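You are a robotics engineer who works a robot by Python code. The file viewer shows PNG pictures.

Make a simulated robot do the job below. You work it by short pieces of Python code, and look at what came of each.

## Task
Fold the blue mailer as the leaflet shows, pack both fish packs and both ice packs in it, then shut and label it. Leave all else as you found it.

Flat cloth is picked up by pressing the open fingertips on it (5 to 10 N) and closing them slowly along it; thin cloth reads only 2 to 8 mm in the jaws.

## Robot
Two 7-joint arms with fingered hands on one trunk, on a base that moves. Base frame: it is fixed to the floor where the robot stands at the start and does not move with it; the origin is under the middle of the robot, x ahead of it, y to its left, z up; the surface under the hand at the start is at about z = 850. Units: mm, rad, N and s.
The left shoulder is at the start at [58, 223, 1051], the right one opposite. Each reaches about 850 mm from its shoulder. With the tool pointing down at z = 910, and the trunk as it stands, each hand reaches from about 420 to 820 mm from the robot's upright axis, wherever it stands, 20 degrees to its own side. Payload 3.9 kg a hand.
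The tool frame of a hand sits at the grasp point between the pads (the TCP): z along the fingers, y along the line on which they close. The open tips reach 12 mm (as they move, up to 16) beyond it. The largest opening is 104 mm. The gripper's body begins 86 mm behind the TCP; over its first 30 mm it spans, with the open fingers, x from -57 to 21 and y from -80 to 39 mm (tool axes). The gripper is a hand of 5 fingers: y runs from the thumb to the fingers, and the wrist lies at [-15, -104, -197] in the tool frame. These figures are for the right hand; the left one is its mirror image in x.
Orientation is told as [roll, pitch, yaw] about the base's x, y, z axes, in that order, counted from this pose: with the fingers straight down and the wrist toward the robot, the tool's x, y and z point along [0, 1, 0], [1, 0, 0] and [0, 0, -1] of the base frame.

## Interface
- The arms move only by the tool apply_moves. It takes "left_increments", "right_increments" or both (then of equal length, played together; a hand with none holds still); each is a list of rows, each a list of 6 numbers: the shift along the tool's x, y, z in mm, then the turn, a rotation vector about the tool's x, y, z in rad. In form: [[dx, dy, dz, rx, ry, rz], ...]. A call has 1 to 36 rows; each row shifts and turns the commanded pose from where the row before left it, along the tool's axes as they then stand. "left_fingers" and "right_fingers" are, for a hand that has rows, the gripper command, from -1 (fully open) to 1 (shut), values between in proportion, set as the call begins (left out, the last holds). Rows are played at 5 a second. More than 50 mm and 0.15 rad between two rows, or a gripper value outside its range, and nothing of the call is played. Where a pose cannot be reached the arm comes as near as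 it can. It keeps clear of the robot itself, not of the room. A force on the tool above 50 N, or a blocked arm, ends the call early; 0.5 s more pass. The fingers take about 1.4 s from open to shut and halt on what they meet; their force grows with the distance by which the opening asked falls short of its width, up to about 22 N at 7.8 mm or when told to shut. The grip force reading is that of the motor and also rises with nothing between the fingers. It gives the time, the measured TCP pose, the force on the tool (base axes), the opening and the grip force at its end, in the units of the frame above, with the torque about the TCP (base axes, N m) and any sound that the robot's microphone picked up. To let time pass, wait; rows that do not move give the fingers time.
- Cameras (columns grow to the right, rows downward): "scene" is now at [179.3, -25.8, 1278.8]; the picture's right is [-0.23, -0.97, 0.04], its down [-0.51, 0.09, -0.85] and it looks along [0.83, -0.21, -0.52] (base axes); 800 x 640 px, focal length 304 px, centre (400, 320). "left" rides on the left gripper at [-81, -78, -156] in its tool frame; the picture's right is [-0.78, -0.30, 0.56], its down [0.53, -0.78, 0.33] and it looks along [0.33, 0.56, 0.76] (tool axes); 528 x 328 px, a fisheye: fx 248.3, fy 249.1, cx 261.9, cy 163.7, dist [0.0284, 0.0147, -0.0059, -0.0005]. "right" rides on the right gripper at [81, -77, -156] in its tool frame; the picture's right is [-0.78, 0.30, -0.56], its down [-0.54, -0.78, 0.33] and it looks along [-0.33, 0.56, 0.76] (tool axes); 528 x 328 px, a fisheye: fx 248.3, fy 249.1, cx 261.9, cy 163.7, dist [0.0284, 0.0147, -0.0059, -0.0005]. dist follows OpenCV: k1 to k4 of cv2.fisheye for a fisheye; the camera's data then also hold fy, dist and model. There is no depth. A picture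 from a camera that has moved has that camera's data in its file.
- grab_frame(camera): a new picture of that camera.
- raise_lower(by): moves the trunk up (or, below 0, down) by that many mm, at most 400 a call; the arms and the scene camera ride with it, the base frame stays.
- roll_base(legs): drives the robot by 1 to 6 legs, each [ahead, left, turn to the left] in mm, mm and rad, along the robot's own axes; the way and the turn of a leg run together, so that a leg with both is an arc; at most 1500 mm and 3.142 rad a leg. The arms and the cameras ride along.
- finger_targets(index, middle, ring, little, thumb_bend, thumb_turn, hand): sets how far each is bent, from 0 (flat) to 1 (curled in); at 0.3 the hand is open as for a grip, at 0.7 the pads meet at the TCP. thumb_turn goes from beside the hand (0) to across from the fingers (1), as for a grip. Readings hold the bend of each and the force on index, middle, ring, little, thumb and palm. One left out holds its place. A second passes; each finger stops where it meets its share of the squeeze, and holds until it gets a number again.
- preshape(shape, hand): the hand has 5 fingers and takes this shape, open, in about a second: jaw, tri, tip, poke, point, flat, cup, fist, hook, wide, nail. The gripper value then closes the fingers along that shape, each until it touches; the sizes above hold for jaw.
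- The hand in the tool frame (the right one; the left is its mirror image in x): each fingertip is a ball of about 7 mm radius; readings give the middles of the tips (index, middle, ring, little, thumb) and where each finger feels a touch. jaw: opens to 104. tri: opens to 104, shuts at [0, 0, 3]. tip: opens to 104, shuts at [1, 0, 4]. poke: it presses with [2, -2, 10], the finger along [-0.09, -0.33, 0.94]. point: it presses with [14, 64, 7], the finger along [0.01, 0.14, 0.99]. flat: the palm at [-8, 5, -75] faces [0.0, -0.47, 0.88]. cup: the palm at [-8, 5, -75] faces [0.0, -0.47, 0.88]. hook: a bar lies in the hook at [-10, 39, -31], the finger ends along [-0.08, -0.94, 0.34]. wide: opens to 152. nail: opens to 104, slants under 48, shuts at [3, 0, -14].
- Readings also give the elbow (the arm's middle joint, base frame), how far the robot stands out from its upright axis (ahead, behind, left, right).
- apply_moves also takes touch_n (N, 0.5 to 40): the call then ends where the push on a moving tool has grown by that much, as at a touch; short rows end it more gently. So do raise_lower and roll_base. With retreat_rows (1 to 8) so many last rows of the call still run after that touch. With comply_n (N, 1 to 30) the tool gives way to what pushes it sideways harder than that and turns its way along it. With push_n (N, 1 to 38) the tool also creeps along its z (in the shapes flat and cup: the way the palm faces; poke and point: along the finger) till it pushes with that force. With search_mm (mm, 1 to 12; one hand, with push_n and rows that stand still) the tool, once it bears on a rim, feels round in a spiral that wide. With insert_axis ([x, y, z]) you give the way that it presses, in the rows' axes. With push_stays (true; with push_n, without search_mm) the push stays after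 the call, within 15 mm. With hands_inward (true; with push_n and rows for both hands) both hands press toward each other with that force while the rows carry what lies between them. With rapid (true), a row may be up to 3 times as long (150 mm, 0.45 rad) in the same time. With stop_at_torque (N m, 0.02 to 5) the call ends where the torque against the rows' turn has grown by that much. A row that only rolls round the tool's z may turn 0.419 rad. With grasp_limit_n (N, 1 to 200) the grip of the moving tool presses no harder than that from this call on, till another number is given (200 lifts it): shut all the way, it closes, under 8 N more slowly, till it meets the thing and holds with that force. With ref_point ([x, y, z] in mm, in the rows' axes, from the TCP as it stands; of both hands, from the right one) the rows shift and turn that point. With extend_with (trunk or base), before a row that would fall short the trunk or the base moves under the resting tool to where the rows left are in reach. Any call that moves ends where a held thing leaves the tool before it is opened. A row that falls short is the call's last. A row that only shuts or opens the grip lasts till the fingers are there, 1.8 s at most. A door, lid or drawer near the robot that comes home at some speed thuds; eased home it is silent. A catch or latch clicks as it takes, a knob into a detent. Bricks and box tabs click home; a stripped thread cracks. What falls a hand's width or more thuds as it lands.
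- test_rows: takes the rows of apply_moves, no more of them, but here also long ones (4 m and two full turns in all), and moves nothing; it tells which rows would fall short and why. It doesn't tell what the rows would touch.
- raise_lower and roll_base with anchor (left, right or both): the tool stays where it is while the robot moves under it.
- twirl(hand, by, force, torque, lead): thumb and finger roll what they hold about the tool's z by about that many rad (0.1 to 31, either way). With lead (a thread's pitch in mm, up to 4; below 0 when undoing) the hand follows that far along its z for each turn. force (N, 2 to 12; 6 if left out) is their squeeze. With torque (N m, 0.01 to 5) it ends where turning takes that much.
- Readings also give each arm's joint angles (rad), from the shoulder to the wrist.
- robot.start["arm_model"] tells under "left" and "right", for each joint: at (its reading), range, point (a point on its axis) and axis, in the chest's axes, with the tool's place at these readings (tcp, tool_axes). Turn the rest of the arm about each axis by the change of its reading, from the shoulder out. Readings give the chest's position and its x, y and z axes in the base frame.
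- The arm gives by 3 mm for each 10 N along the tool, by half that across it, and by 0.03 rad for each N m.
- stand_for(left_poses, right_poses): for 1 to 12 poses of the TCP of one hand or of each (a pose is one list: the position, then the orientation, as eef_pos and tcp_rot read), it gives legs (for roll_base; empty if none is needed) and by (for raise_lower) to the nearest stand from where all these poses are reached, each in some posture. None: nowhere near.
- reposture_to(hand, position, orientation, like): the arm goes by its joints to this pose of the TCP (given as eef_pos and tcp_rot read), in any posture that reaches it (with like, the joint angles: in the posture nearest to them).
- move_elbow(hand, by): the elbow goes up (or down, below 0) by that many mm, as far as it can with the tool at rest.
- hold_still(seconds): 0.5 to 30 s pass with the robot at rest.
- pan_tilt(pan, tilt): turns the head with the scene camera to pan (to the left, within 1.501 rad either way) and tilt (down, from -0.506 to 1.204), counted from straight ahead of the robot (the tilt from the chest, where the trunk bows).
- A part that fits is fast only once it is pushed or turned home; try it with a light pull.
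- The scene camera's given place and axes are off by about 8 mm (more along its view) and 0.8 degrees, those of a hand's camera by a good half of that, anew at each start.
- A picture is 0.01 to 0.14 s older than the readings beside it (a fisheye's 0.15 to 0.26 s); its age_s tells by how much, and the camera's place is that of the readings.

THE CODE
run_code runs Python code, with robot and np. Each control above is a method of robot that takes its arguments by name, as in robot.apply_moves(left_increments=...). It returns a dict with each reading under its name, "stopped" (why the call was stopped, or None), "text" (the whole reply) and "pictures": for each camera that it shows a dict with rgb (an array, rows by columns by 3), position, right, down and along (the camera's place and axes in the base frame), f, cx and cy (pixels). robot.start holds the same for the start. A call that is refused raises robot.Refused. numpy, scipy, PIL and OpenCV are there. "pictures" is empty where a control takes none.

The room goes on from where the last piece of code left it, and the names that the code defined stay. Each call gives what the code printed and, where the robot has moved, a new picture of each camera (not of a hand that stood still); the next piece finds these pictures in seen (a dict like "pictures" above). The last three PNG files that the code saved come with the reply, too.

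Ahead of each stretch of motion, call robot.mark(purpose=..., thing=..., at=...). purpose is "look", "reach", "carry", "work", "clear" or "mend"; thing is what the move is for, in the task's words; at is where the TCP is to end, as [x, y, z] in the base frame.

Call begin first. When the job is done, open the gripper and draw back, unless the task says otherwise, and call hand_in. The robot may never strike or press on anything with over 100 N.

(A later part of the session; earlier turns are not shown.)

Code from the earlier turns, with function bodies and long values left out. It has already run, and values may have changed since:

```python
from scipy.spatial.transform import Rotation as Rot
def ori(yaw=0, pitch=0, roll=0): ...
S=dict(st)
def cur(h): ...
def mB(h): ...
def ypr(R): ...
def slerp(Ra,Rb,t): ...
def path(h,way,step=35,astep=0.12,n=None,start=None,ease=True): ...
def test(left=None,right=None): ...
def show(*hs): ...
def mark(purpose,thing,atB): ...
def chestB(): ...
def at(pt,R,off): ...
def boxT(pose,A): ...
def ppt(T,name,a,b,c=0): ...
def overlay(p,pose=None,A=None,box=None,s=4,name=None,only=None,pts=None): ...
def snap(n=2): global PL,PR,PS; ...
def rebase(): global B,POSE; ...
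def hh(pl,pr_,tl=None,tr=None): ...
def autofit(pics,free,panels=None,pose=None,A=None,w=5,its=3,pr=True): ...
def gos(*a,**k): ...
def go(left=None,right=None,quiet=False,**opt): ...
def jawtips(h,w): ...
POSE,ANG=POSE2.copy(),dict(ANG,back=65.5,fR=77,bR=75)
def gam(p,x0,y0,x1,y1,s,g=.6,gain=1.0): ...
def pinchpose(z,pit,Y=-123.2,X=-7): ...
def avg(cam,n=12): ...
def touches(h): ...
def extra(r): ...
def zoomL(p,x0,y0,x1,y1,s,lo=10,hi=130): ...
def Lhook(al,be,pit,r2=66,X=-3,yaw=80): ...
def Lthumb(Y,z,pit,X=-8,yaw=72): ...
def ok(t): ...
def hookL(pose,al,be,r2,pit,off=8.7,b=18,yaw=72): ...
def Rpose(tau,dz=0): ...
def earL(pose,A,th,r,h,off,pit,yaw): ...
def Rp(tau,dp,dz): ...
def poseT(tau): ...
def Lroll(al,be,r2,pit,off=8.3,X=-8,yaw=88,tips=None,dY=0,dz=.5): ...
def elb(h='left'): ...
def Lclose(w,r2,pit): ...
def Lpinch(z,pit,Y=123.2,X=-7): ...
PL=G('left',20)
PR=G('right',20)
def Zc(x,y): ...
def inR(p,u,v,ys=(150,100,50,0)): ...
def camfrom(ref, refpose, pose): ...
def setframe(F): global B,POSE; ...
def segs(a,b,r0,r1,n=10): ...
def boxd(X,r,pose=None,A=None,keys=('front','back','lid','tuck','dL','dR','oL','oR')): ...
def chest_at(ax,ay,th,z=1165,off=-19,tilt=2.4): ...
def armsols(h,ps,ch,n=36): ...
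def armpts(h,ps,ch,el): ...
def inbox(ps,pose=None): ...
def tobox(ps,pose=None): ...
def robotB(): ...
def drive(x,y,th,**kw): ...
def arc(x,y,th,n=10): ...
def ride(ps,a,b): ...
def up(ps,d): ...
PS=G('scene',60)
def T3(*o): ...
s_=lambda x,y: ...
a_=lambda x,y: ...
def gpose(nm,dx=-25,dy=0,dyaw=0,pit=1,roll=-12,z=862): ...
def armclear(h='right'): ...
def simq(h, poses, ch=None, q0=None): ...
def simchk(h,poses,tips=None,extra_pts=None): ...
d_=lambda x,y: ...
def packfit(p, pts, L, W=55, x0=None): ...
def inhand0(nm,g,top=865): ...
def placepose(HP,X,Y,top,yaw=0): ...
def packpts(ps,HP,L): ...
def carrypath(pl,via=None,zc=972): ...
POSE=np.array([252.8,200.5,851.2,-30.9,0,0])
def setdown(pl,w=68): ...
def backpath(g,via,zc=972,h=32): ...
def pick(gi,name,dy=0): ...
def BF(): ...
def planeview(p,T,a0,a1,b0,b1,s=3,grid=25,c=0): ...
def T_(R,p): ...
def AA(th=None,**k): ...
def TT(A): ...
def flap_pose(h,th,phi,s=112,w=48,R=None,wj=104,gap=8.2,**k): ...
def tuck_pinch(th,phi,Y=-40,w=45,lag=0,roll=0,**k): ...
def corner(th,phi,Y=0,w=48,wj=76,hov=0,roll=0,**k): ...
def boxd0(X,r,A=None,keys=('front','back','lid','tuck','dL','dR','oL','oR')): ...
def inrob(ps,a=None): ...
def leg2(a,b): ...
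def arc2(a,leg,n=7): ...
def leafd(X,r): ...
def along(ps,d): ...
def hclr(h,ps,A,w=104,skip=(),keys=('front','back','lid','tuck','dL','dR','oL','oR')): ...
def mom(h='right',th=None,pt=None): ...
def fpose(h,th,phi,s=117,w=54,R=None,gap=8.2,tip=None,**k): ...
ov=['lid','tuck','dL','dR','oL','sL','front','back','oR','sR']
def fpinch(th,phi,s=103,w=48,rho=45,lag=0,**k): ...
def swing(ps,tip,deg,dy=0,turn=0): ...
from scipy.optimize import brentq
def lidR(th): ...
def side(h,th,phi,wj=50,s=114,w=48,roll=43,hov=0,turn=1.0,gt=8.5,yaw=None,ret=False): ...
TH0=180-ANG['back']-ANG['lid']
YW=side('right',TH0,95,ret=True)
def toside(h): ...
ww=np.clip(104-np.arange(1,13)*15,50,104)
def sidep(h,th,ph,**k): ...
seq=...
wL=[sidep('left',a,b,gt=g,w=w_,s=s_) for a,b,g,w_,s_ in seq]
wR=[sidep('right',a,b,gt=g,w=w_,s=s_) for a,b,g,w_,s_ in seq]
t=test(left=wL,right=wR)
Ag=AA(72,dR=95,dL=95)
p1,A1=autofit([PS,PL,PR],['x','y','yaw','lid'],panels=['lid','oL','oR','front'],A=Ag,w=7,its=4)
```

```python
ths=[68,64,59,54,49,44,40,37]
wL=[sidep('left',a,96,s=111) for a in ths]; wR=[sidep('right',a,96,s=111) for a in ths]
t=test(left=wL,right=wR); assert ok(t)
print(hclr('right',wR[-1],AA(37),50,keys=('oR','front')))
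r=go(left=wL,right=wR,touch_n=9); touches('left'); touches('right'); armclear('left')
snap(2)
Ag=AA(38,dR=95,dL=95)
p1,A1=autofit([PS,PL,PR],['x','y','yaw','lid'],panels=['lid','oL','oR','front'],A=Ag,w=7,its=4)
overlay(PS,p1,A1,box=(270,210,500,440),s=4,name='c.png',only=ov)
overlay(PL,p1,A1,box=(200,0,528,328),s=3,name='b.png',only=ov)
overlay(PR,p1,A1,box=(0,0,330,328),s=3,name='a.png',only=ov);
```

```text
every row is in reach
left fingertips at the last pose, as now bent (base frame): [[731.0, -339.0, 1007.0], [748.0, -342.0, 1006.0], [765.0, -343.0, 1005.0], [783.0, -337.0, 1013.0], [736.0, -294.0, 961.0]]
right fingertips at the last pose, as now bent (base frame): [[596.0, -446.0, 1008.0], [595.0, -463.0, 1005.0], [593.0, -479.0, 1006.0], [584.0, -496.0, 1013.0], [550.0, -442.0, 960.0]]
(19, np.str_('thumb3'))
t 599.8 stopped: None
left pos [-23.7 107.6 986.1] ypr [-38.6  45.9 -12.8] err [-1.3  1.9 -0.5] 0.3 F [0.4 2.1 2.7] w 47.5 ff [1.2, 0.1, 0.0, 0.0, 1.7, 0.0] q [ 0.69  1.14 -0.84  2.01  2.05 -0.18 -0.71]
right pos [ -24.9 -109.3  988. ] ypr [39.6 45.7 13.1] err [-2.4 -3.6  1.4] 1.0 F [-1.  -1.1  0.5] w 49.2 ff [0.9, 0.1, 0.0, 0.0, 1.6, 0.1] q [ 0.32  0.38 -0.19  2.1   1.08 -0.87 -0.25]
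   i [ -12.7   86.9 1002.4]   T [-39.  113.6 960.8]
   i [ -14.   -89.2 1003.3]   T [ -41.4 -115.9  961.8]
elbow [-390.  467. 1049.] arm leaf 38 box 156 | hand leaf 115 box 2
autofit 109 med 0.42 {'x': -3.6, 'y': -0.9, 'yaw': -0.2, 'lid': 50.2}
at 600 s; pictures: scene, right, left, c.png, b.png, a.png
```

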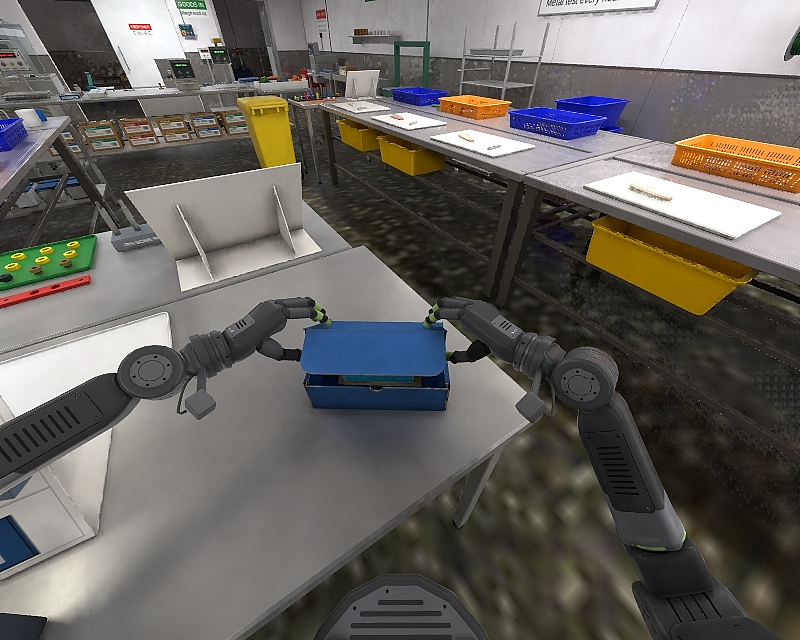

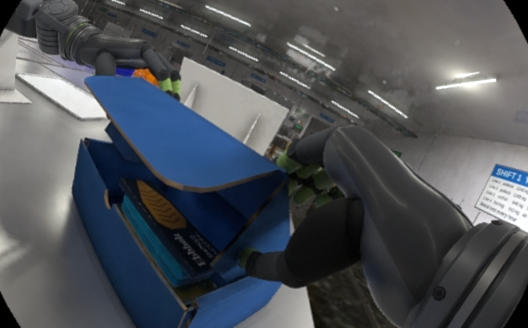

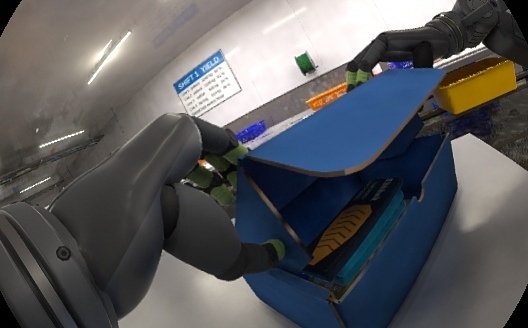

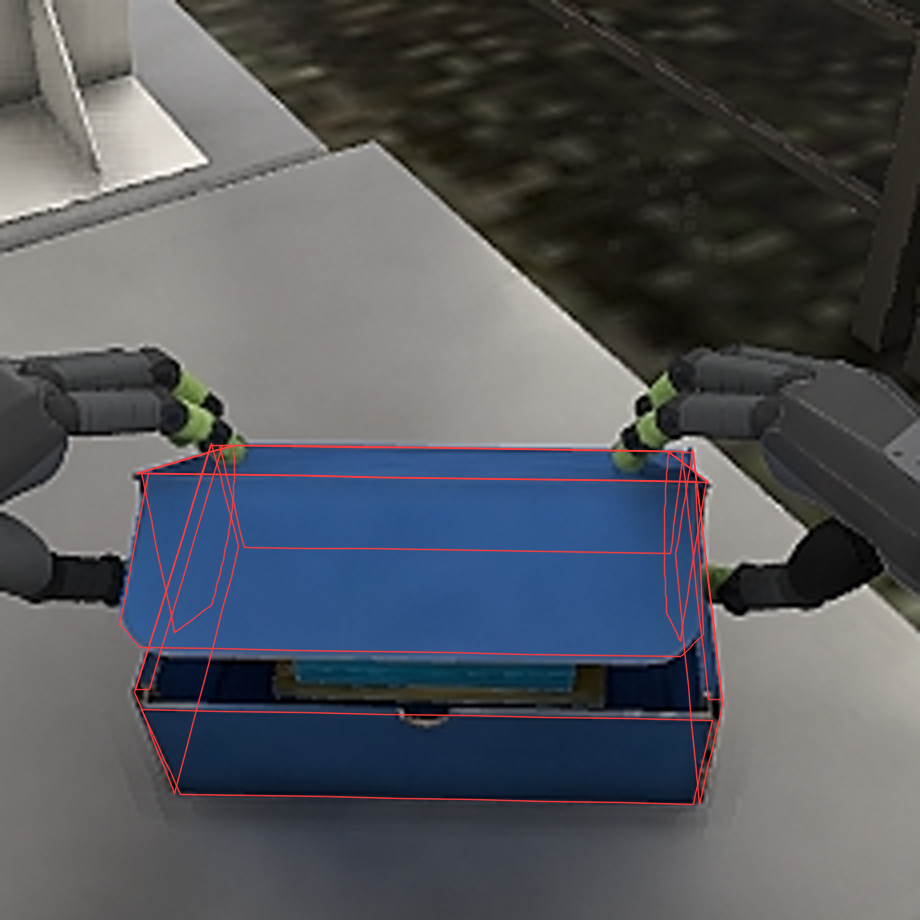

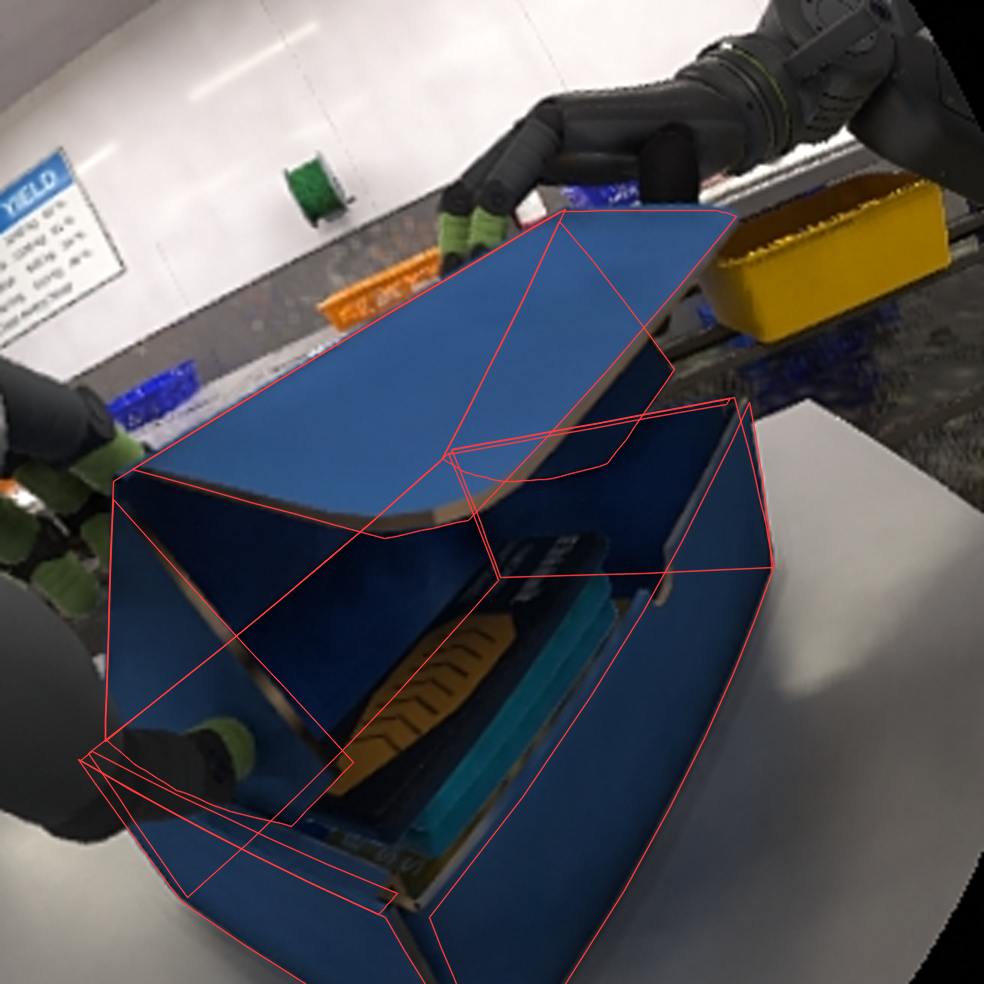

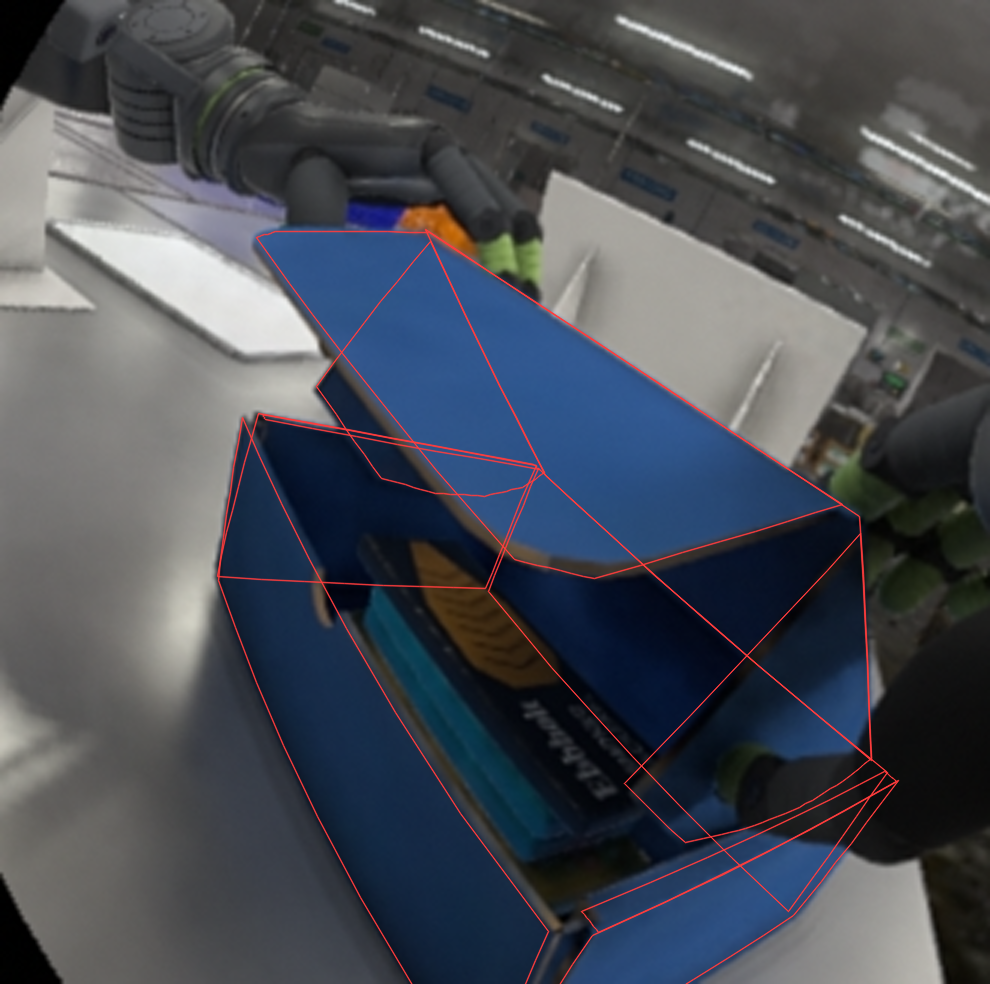

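```python
POSE[:4]=[-3.0,-0.8,851.2,-0.1]; ANG.update(back=91,lid=50.2,dL=93,dR=93,tuck=55,front=86.5); rebase(); TH1=180-ANG['back']-ANG['lid']
def corner2(th,phi,Y=-35,w=50,wj=80,hov=0,roll=12,yaw=12,gt=8.5):
    T=TT(AA(th,tuck=phi)); tp=jawtips('right',wj); pt=ppt(T,'tuck',w,Y,-gt); Rf=lambda p: Rot.from_euler('y',-np.radians(p)).as_matrix()@ori(yaw,0,roll)
    f=lambda p:(-(at(pt,Rf(p),tp[4])[0]+tp[:3]@Rf(p).T-T['lid'][:3,3])@T['lid'][:3,2]).min()-7.8-hov
    p=brentq(f,-th-5,85-th); return at(pt,Rf(p),tp[4])
for yaw,roll in [(12,12),(20,20),(0,30)]:
    print(yaw,roll)
    P_=[corner2(TH1,55,hov=4,w=54,gt=14,yaw=yaw,roll=roll),corner2(TH1-1,80,w=52,yaw=yaw,roll=roll),corner2(34,106,yaw=yaw,roll=roll),corner2(22,106,yaw=yaw,roll=roll)]
    for ps,(th,ph),o in zip(P_,[(TH1,55),(TH1-1,80),(34,106),(22,106)],simq('right',P_)):
        A=AA(th,tuck=ph); T=TT(A)['lid']; q=(jawtips('right',80)@ps[1].T+ps[0]-T[:3,3])@T[:3,:3]
        print('  ',ps[0].round(),ypr(ps[1]).round(),'fingers a',q[:3,0].round(),'Y',q[:3,1].round(),'c',q[:4,2].round(),hclr('right',ps,A,80,skip=('index3','middle3','ring3','thumb3')),'thumb-wall',hclr('right',ps,A,80,keys=('front',))[0],'mg',round(o[0],2),o[2].round(),hh(mB('left'),ps,None,jawtips('right',80))[0])
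for th in (34,30,27,24,22,20):
    print(th,ppt(TT(AA(th,tuck=106)),'tuck',74,0).round(1),end=' ')
print(ppt(TT(ANG),'front',81,0).round(1))
```

```text
B [ 666.57 -396.61    0.  ] -51.2
12 12
   [ -52.  -25. 1026.] [12. -6. 13.] fingers a [121. 116. 113.] Y [ -9. -25. -42.] c [-14. -12. -15. -27.] (19, np.str_('little3')) thumb-wall 88 mg 0.02 [-190. -287.  995.] 83
   [ -42.  -25. 1004.] [12.  2. 12.] fingers a [103.  98.  94.] Y [ -9. -25. -42.] c [ -9.  -8. -11. -23.] (15, np.str_('little3')) thumb-wall 58 mg 0.16 [-204. -307.  977.] 82
   [-28. -25. 983.] [12.  6. 11.] fingers a [80. 75. 72.] Y [ -9. -25. -42.] c [ -9.  -8. -11. -23.] (5, np.str_('thenar')) thumb-wall 35 mg 0.28 [-212. -323.  968.] 86
   [-36. -25. 959.] [13. 18.  8.] fingers a [80. 75. 72.] Y [ -9. -25. -42.] c [ -9.  -8. -11. -23.] (5, np.str_('thenar')) thumb-wall 2 mg 0.39 [-241. -345.  941.] 84
20 20
   [ -53.  -19. 1028.] [20. -4. 21.] fingers a [127. 119. 112.] Y [  3. -12. -27.] c [-14. -12. -14. -26.] (18, np.str_('little3')) thumb-wall 88 mg 0.07 [-213. -266.  962.] 71
   [ -44.  -19. 1005.] [20.  4. 19.] fingers a [109. 101.  94.] Y [  3. -12. -27.] c [ -9.  -8. -11. -23.] (14, np.str_('little3')) thumb-wall 58 mg 0.23 [-229. -287.  942.] 69
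   [-30. -19. 984.] [20.  8. 17.] fingers a [87. 78. 72.] Y [  3. -12. -27.] c [ -9.  -8. -11. -23.] (2, np.str_('thenar')) thumb-wall 35 mg 0.37 [-240. -305.  932.] 73
   [-38. -19. 960.] [21. 19. 13.] fingers a [87. 78. 72.] Y [  3. -12. -27.] c [ -9.  -8. -11. -23.] (2, np.str_('thenar')) thumb-wall 2 mg 0.39 [-276. -330.  905.] 72
0 30
   [ -51.  -36. 1030.] [ 0. -2. 30.] fingers a [124. 118. 114.] Y [-29. -44. -60.] c [-22. -15. -12. -17.] (8, np.str_('little3')) thumb-wall 88 mg 0.03 [-248. -237.  924.] 104
   [ -41.  -36. 1007.] [ 0.  6. 30.] fingers a [106. 100.  96.] Y [-29. -44. -60.] c [-17. -11.  -8. -12.] (3, np.str_('little3')) thumb-wall 58 mg 0.23 [-274. -260.  901.] 102
   [-27. -36. 986.] [ 0. 10. 30.] fingers a [84. 77. 73.] Y [-29. -44. -60.] c [-17. -11.  -8. -12.] (3, np.str_('little3')) thumb-wall 35 mg 0.38 [-289. -280.  889.] 105
   [-36. -36. 963.] [ 0. 22. 30.] fingers a [84. 77. 73.] Y [-29. -44. -60.] c [-17. -11.  -8. -12.] (3, np.str_('little3')) thumb-wall 2 mg 0.3 [-341. -306.  862.] 105
34 [-73.6   0.  950. ] 30 [-74.4   0.  939.4] 27 [-74.5   0.  931.4] 24 [-74.2   0.  923.4] 22 [-73.8   0.  918. ] 20 [-73.2   0.  912.7] [-84.9   0.  932. ]
at 600 s; pictures: none, as the robot has not moved
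```

```python
c=cur('right'); pre=corner2(TH1,55,hov=5,w=52,gt=15); tT=jawtips('right',80)[4]
R1=slerp(c[1],pre[1],.15); R2=slerp(c[1],pre[1],.55); R3=slerp(c[1],pre[1],.85)
way=[at([-46,-143,975],R1,jawtips('right',62)[4]),at([-78,-142,1035],R2,tT),at([-96,-95,1046],R3,tT),pre]
wR=path('right',way,n=12); ww=np.clip(50+np.arange(1,13)*13,50,80)
print([hclr('right',p_,ANG,k) for p_,k in zip(wR,ww)])
t=test(right=wR)
print([round(float(np.degrees(Rot.from_matrix(a[1].T@b[1]).magnitude())),1) for a,b in zip([c]+wR,wR)])
```

```text
[(6, np.str_('thumb3')), (19, np.str_('index3')), (24, np.str_('thumb3')), (25, np.str_('thumb3')), (25, np.str_('thumb3')), (24, np.str_('thumb3')), (17, np.str_('thumb3')), (13, np.str_('thumb3')), (17, np.str_('thumb3')), (15, np.str_('thumb3')), (8, np.str_('thumb3')), (4, np.str_('middle3'))]
every row is in reach
right fingertips at the last pose, as now bent (base frame): [[640.0, -388.0, 1021.0], [631.0, -401.0, 1017.0], [621.0, -414.0, 1016.0], [613.0, -430.0, 1025.0], [586.0, -352.0, 1029.0]]
[2.8, 5.6, 5.6, 5.6, 5.6, 5.6, 5.6, 5.6, 5.6, 4.7, 4.1, 2.1]
at 600 s; pictures: scene
```

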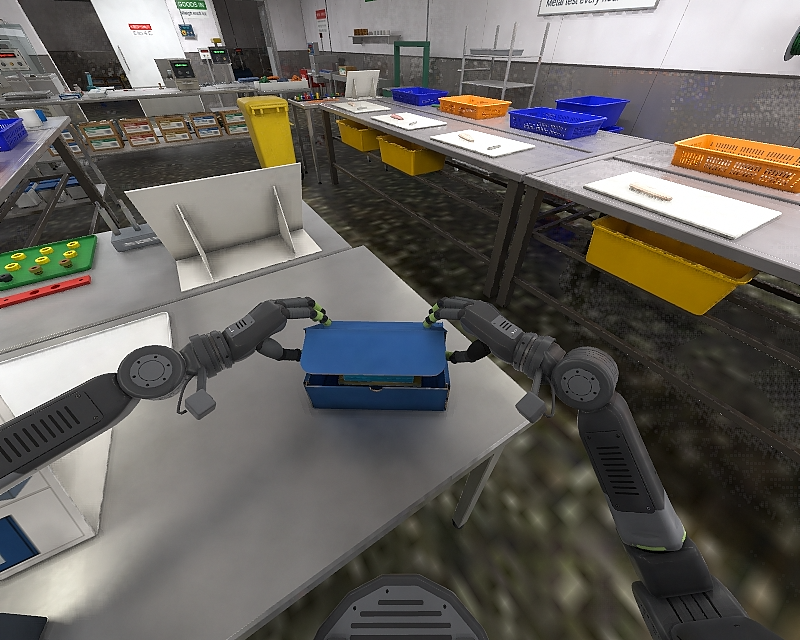

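```python
assert ok(t)
mark('reach','tuck flap of the lid',pre[0])
r=gos(right=wR,right_fingers=1-80/52); show('left'); touches('left'); armclear('right')
snap(2)
p1,A1=autofit([PS,PL],['x','y','yaw','lid','tuck'],panels=['lid','oL','oR','front','tuck'],w=7,its=4)
overlay(PS,p1,A1,box=(270,210,500,440),s=4,name='c.png',only=ov)
overlay(PL,p1,A1,box=(200,0,528,328),s=3,name='b.png',only=ov);
```

```text
t 602.8 stopped: None
right pos [ -51.9  -28.8 1027.9] ypr [12.8 -6.9 13.3] err [-1.8 -3.3  0.6] 0.7 F [-0.  -0.9  0.1] w 78.5 ff [0.0, 0.0, 0.0, 0.1, 0.1, 0.0] q [ 1.22  0.28 -0.86  1.92  0.9  -1.82  1.1 ]
left pos [-19.3 108.2 984.9] ypr [-38.4  45.8 -12.9] err [ 0.4  1.8 -1.7] 0.4 F [0.2 0.7 1.3] w 47.6 ff [1.0, 0.0, 0.0, 0.0, 1.7, 0.1] q [ 0.7   1.15 -0.85  2.02  2.04 -0.18 -0.69]
   i [  -7.8   87.8 1001.3]   T [-35.1 112.9 959.9]
elbow [-172. -344. 1045.] arm leaf 539 box 119 | hand leaf 448 box 4
autofit 109 med 0.24 {'x': -0.1, 'y': -0.7, 'yaw': -0.3, 'lid': 50.4, 'tuck': 55.4}
at 603 s; pictures: scene, right, c.png, b.png
```

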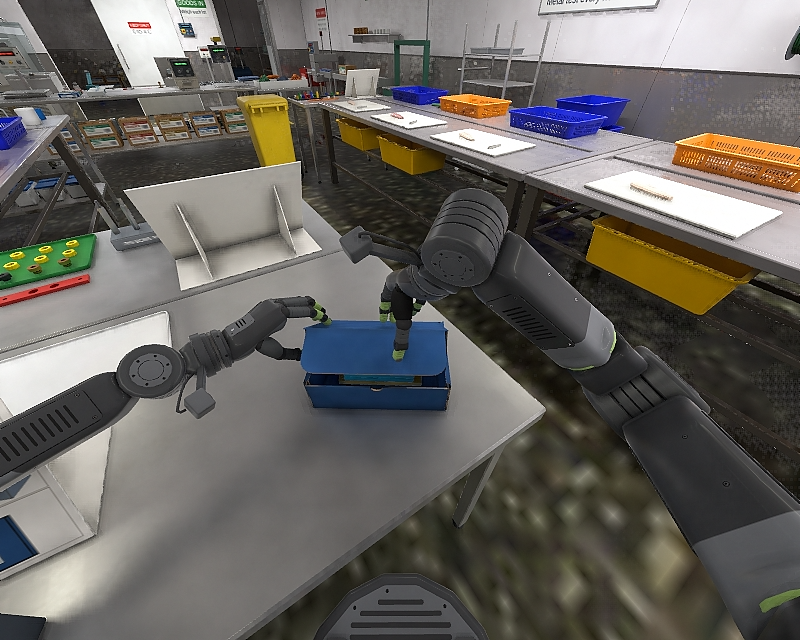

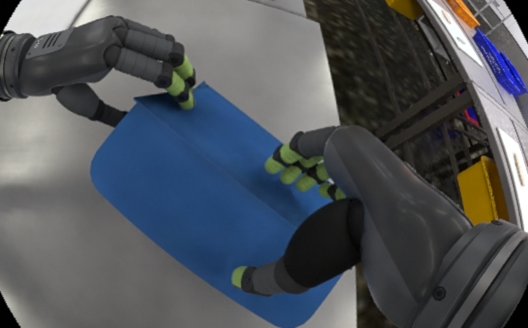

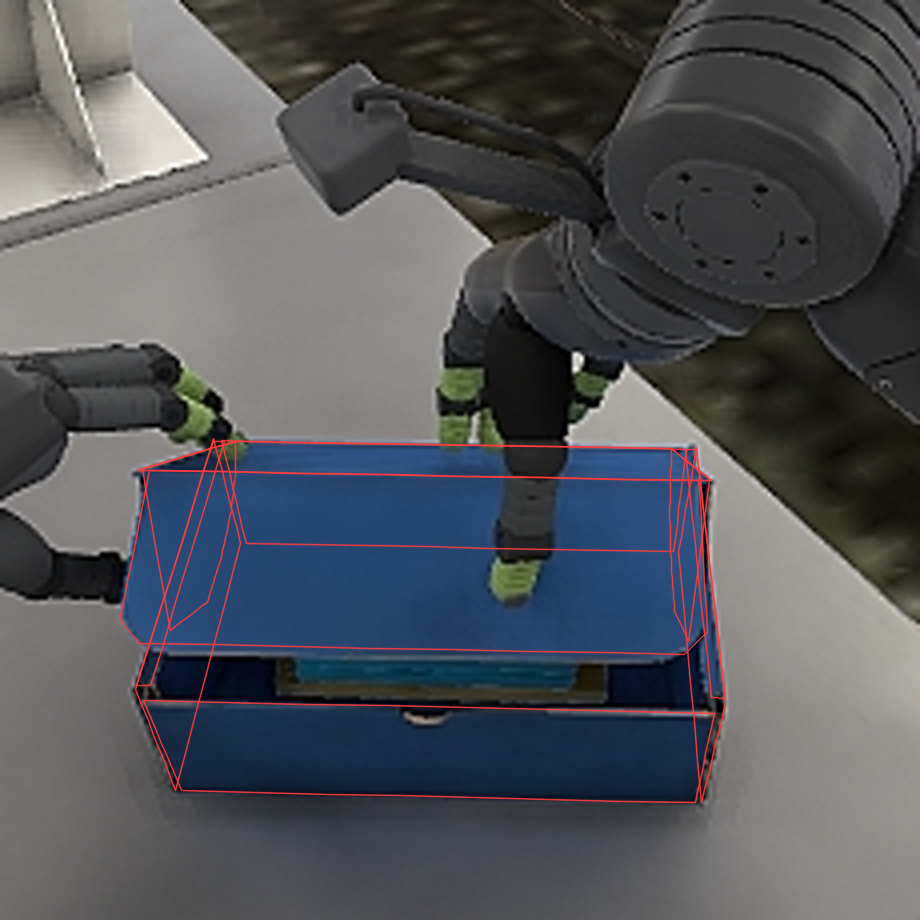

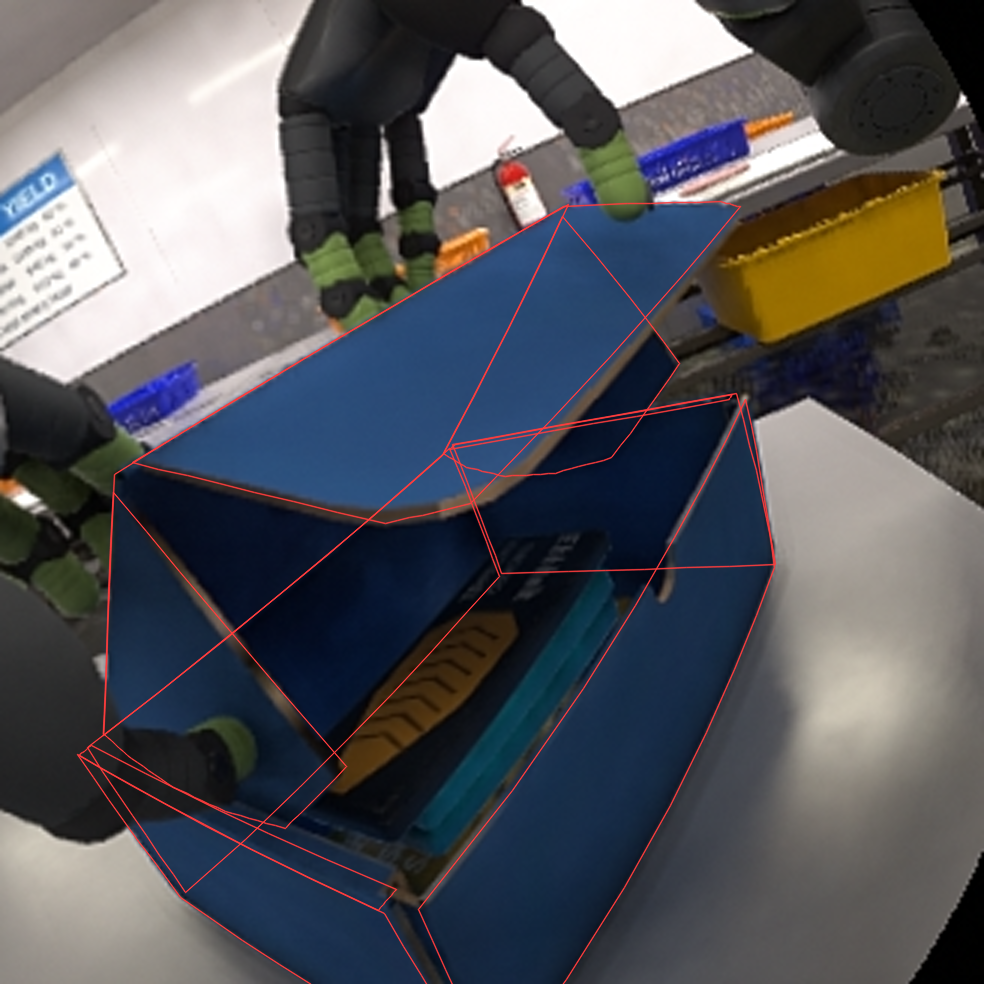

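```python
seq=[(TH1,58,51,3),(TH1,67,50,3),(TH1,76,49,2.5),(TH1,85,48,2),(TH1-.5,94,48,1),(TH1-2,101,48,0),(34,105,48,0),(32,106,48,0)]
wR=[corner2(a,b,w=w_,hov=hv) for a,b,w_,hv in seq]
t=test(right=wR); assert ok(t)
mark('work','tuck flap of the lid',corner2(22,105,w=48)[0])
r=go(right=wR,touch_n=12); show('left'); touches('right'); touches('left')
snap(2)
Ag=AA(32,tuck=104)
p1,A1=autofit([PS,PL],['x','y','yaw','lid'],panels=['lid','oL','oR','front'],A=Ag,w=7,its=4)
overlay(PS,p1,A1,box=(270,210,500,440),s=4,name='c.png',only=ov)
overlay(PL,p1,A1,box=(200,0,528,328),s=3,name='b.png',only=ov);
```

```text
every row is in reach
right fingertips at the last pose, as now bent (base frame): [[667.0, -415.0, 982.0], [657.0, -428.0, 979.0], [647.0, -441.0, 979.0], [633.0, -452.0, 990.0], [589.0, -361.0, 972.0]]
t 605.5 stopped: None
right pos [-30.9 -27.4 981.6] ypr [12.6  6.4 10.7] err [-2.2 -1.9  1.9] 0.6 F [-1.8 -1.   2.4] w 80.2 ff [0.0, 0.4, 0.0, 0.1, 3.6, 0.0] q [ 1.09  0.35 -0.97  2.02  0.61 -1.62  1.08]
left pos [-18.8 107.5 985.7] ypr [-38.6  45.8 -12.7] err [ 0.9  1.1 -0.9] 0.3 F [ 1.9  1.6 -0.9] w 50.2 ff [0.0, 0.1, 0.0, 0.0, 1.5, 0.0] q [ 0.7   1.14 -0.85  2.02  2.05 -0.18 -0.7 ]
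   m [ 15.1 -26.6 976.7]   T [-71.  -37.3 971.2]
   T [-36.7 114.8 958.5]
autofit 58 med 0.38 {'x': 2.1, 'y': 0.1, 'yaw': 0.8, 'lid': 55.9}
at 606 s; pictures: scene, right, c.png, b.png
```

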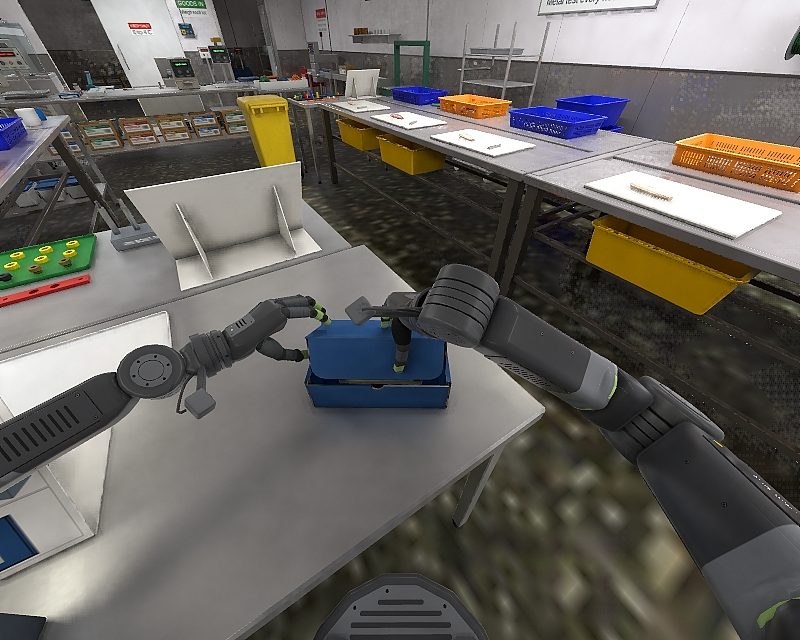

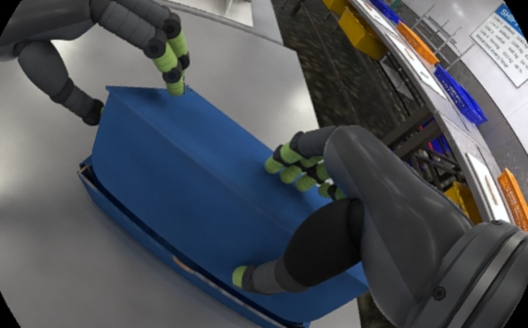

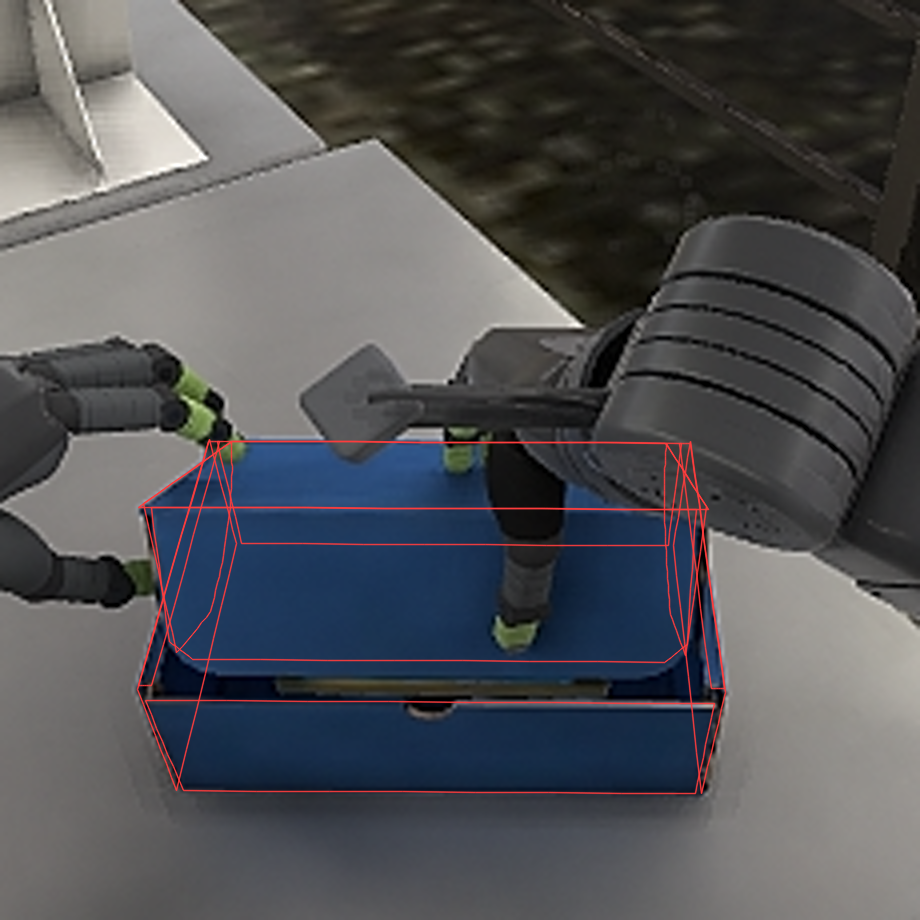

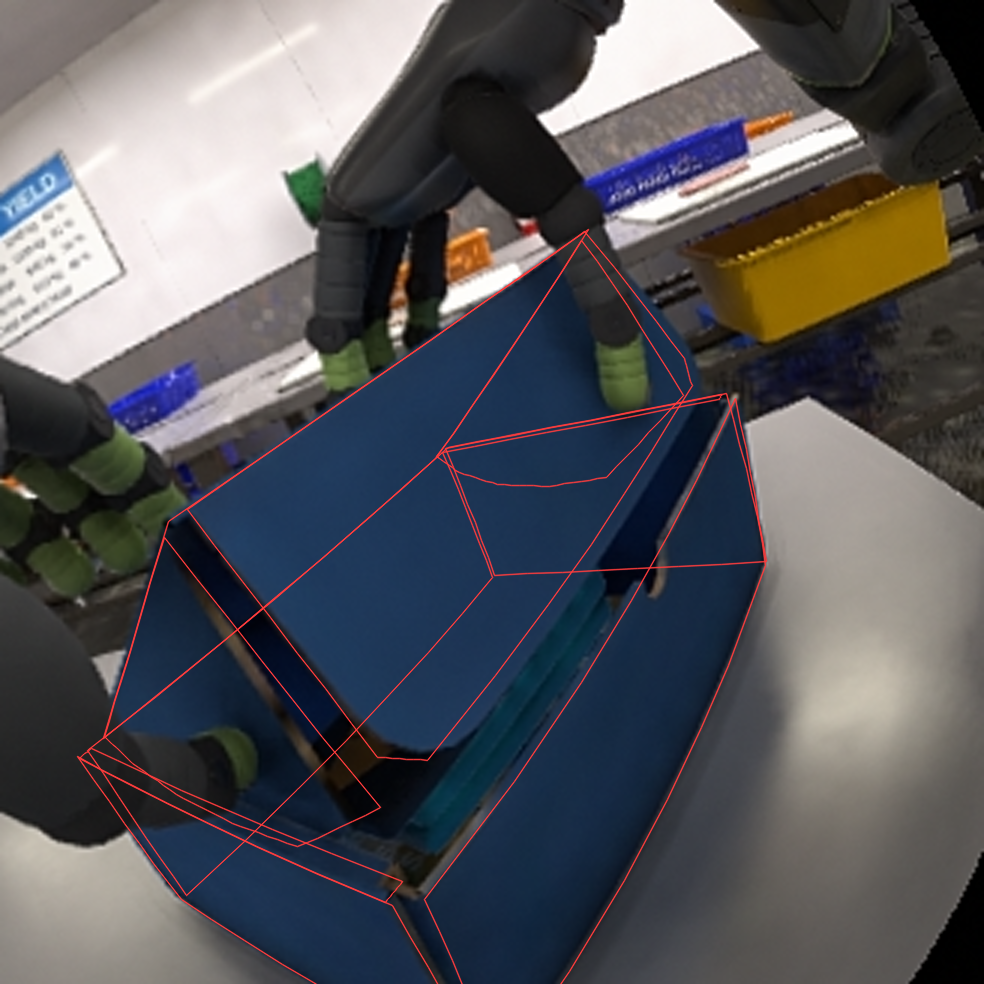

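```python
A1['front']=86.5
for tk in (96,100):
    A=dict(A1); A['tuck']=tk; T=boxT(p1,A)[0]; print(tk,'tip',ppt(T,'tuck',74,0).round(1),'radius',np.linalg.norm((ppt(T,'tuck',74,0)-ppt(T,'lid',0,0))).round(1),'wall',np.linalg.norm(ppt(T,'front',81,0)-ppt(T,'lid',0,0)).round(1))
A=dict(A1); A['tuck']=98
overlay(PL,p1,A,box=(290,100,460,320),s=5,name='b.png',only=['tuck','front','lid'])
overlay(PR,p1,A,box=(60,70,330,328),s=4,name='a.png',only=['tuck','front','lid'])
overlay(PS,p1,A,box=(290,310,470,420),s=6,name='c.png',only=['tuck','front','lid']);
```

```text
96 tip [-83.7  -1.1 952.4] radius 165.5 wall 163.5
100 tip [-79.   -1.  950.2] radius 160.6 wall 163.5
at 606 s; pictures: b.png, a.png, c.png
```

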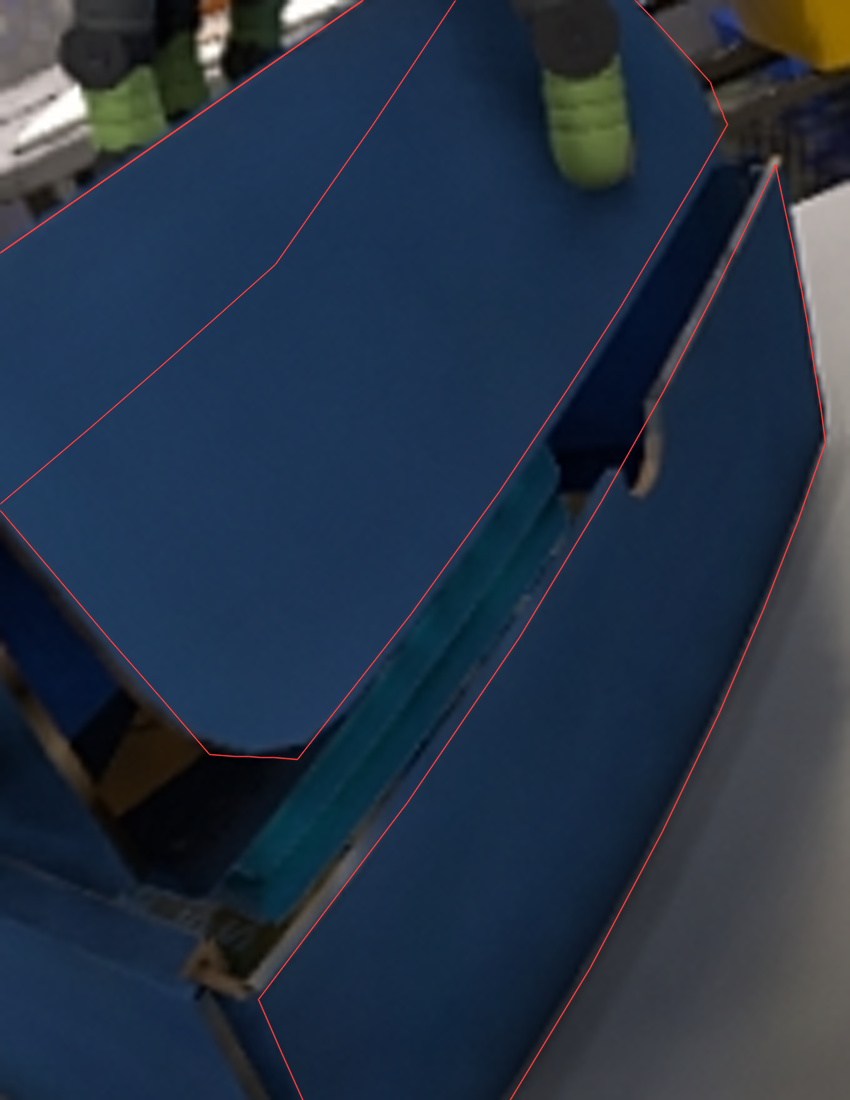

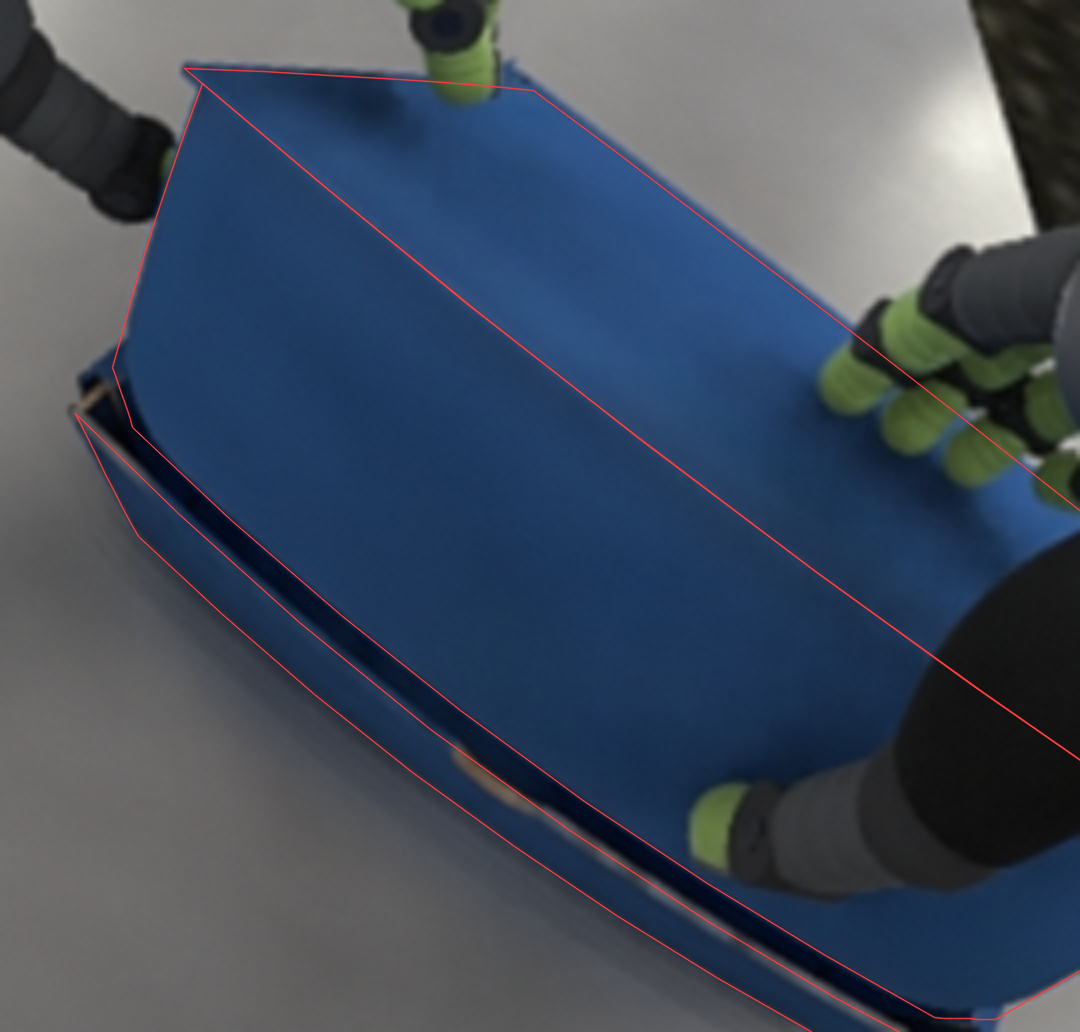

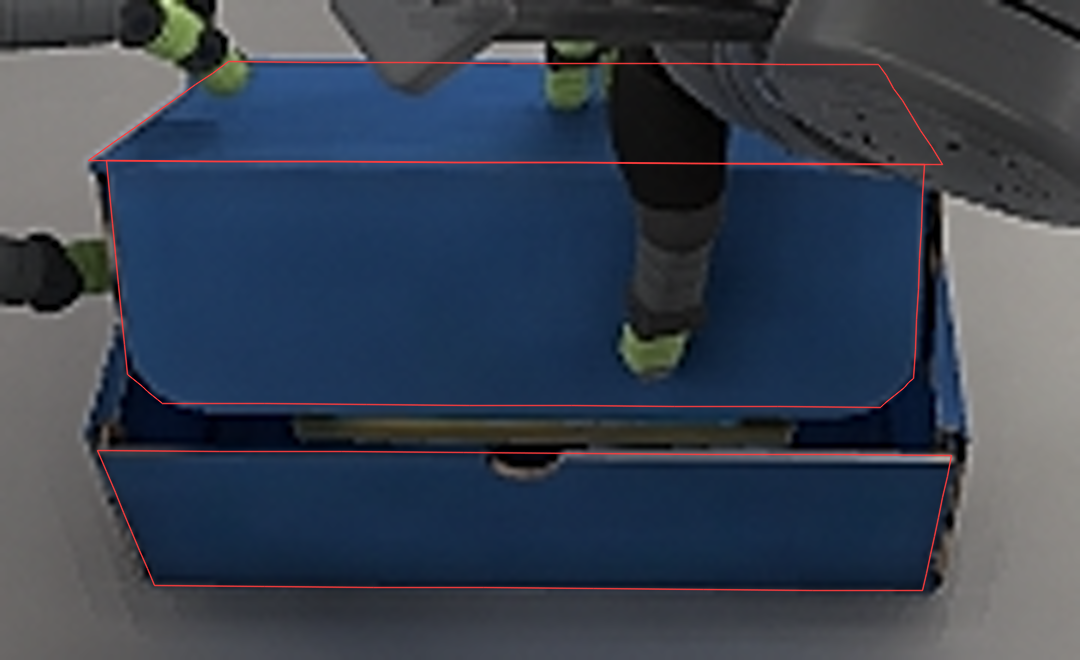

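```python
POSE[:4]=[1.8,-0.2,851.2,0.5]; rebase()
seq=[(32,109,48,-1.5),(31.5,112,48,-2.5),(30.5,112,48,-3)]
wR=[corner2(a,b,w=w_,hov=hv) for a,b,w_,hv in seq]
print([(p_[0]-cur('right')[0]).round(1) for p_ in wR])
r=go(right=wR,touch_n=10); show('left'); touches('right'); touches('left')
snap(2)
Ag=AA(30,tuck=104)
p1,A1=autofit([PS,PL],['x','y','yaw','lid'],panels=['lid','oL','oR','front'],A=Ag,w=7,its=4)
overlay(PL,p1,A1,box=(290,100,460,320),s=5,name='b.png',only=['tuck','front','lid'])
overlay(PR,p1,A1,box=(60,70,330,328),s=4,name='a.png',only=['tuck','front','lid'])
overlay(PS,p1,A1,box=(290,310,470,420),s=6,name='c.png',only=['tuck','front','lid']);
```

```text
B [ 667.55 -398.14    0.  ] -50.7
[array([ 4.5, -0.5, -2.2]), array([ 6.6, -0.5, -4.9]), array([ 6. , -0.5, -7. ])]
t 606.6 stopped: None
right pos [-26.6 -27.7 977. ] ypr [12.8  5.3 10.6] err [-1.9 -2.2  4.3] 0.7 F [-2.9 -2.   5.9] w 81.4 ff [0.8, 3.4, 0.1, 0.1, 3.9, 0.1] q [ 1.09  0.35 -0.97  1.99  0.62 -1.59  1.05]
left pos [-19.8 108.2 985.7] ypr [-39.2  46.  -12.7] err [ 0.8  1.4 -0.9] 0.3 F [ 0.1  2.1 -1.2] w 49.5 ff [0.1, 0.0, 0.0, 0.0, 2.0, 0.0] q [ 0.7   1.14 -0.85  2.02  2.05 -0.18 -0.7 ]
   i [ 14.7 -10.5 972.6]   m [ 24.2 -28.9 968.1]   T [-66.4 -37.9 968. ]
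   T [-35.9 114.3 960.4]
autofit 57 med 0.58 {'x': 2.2, 'y': 0.3, 'yaw': 0.4, 'lid': 57.3}
at 607 s; pictures: scene, right, b.png, a.png, c.png
```

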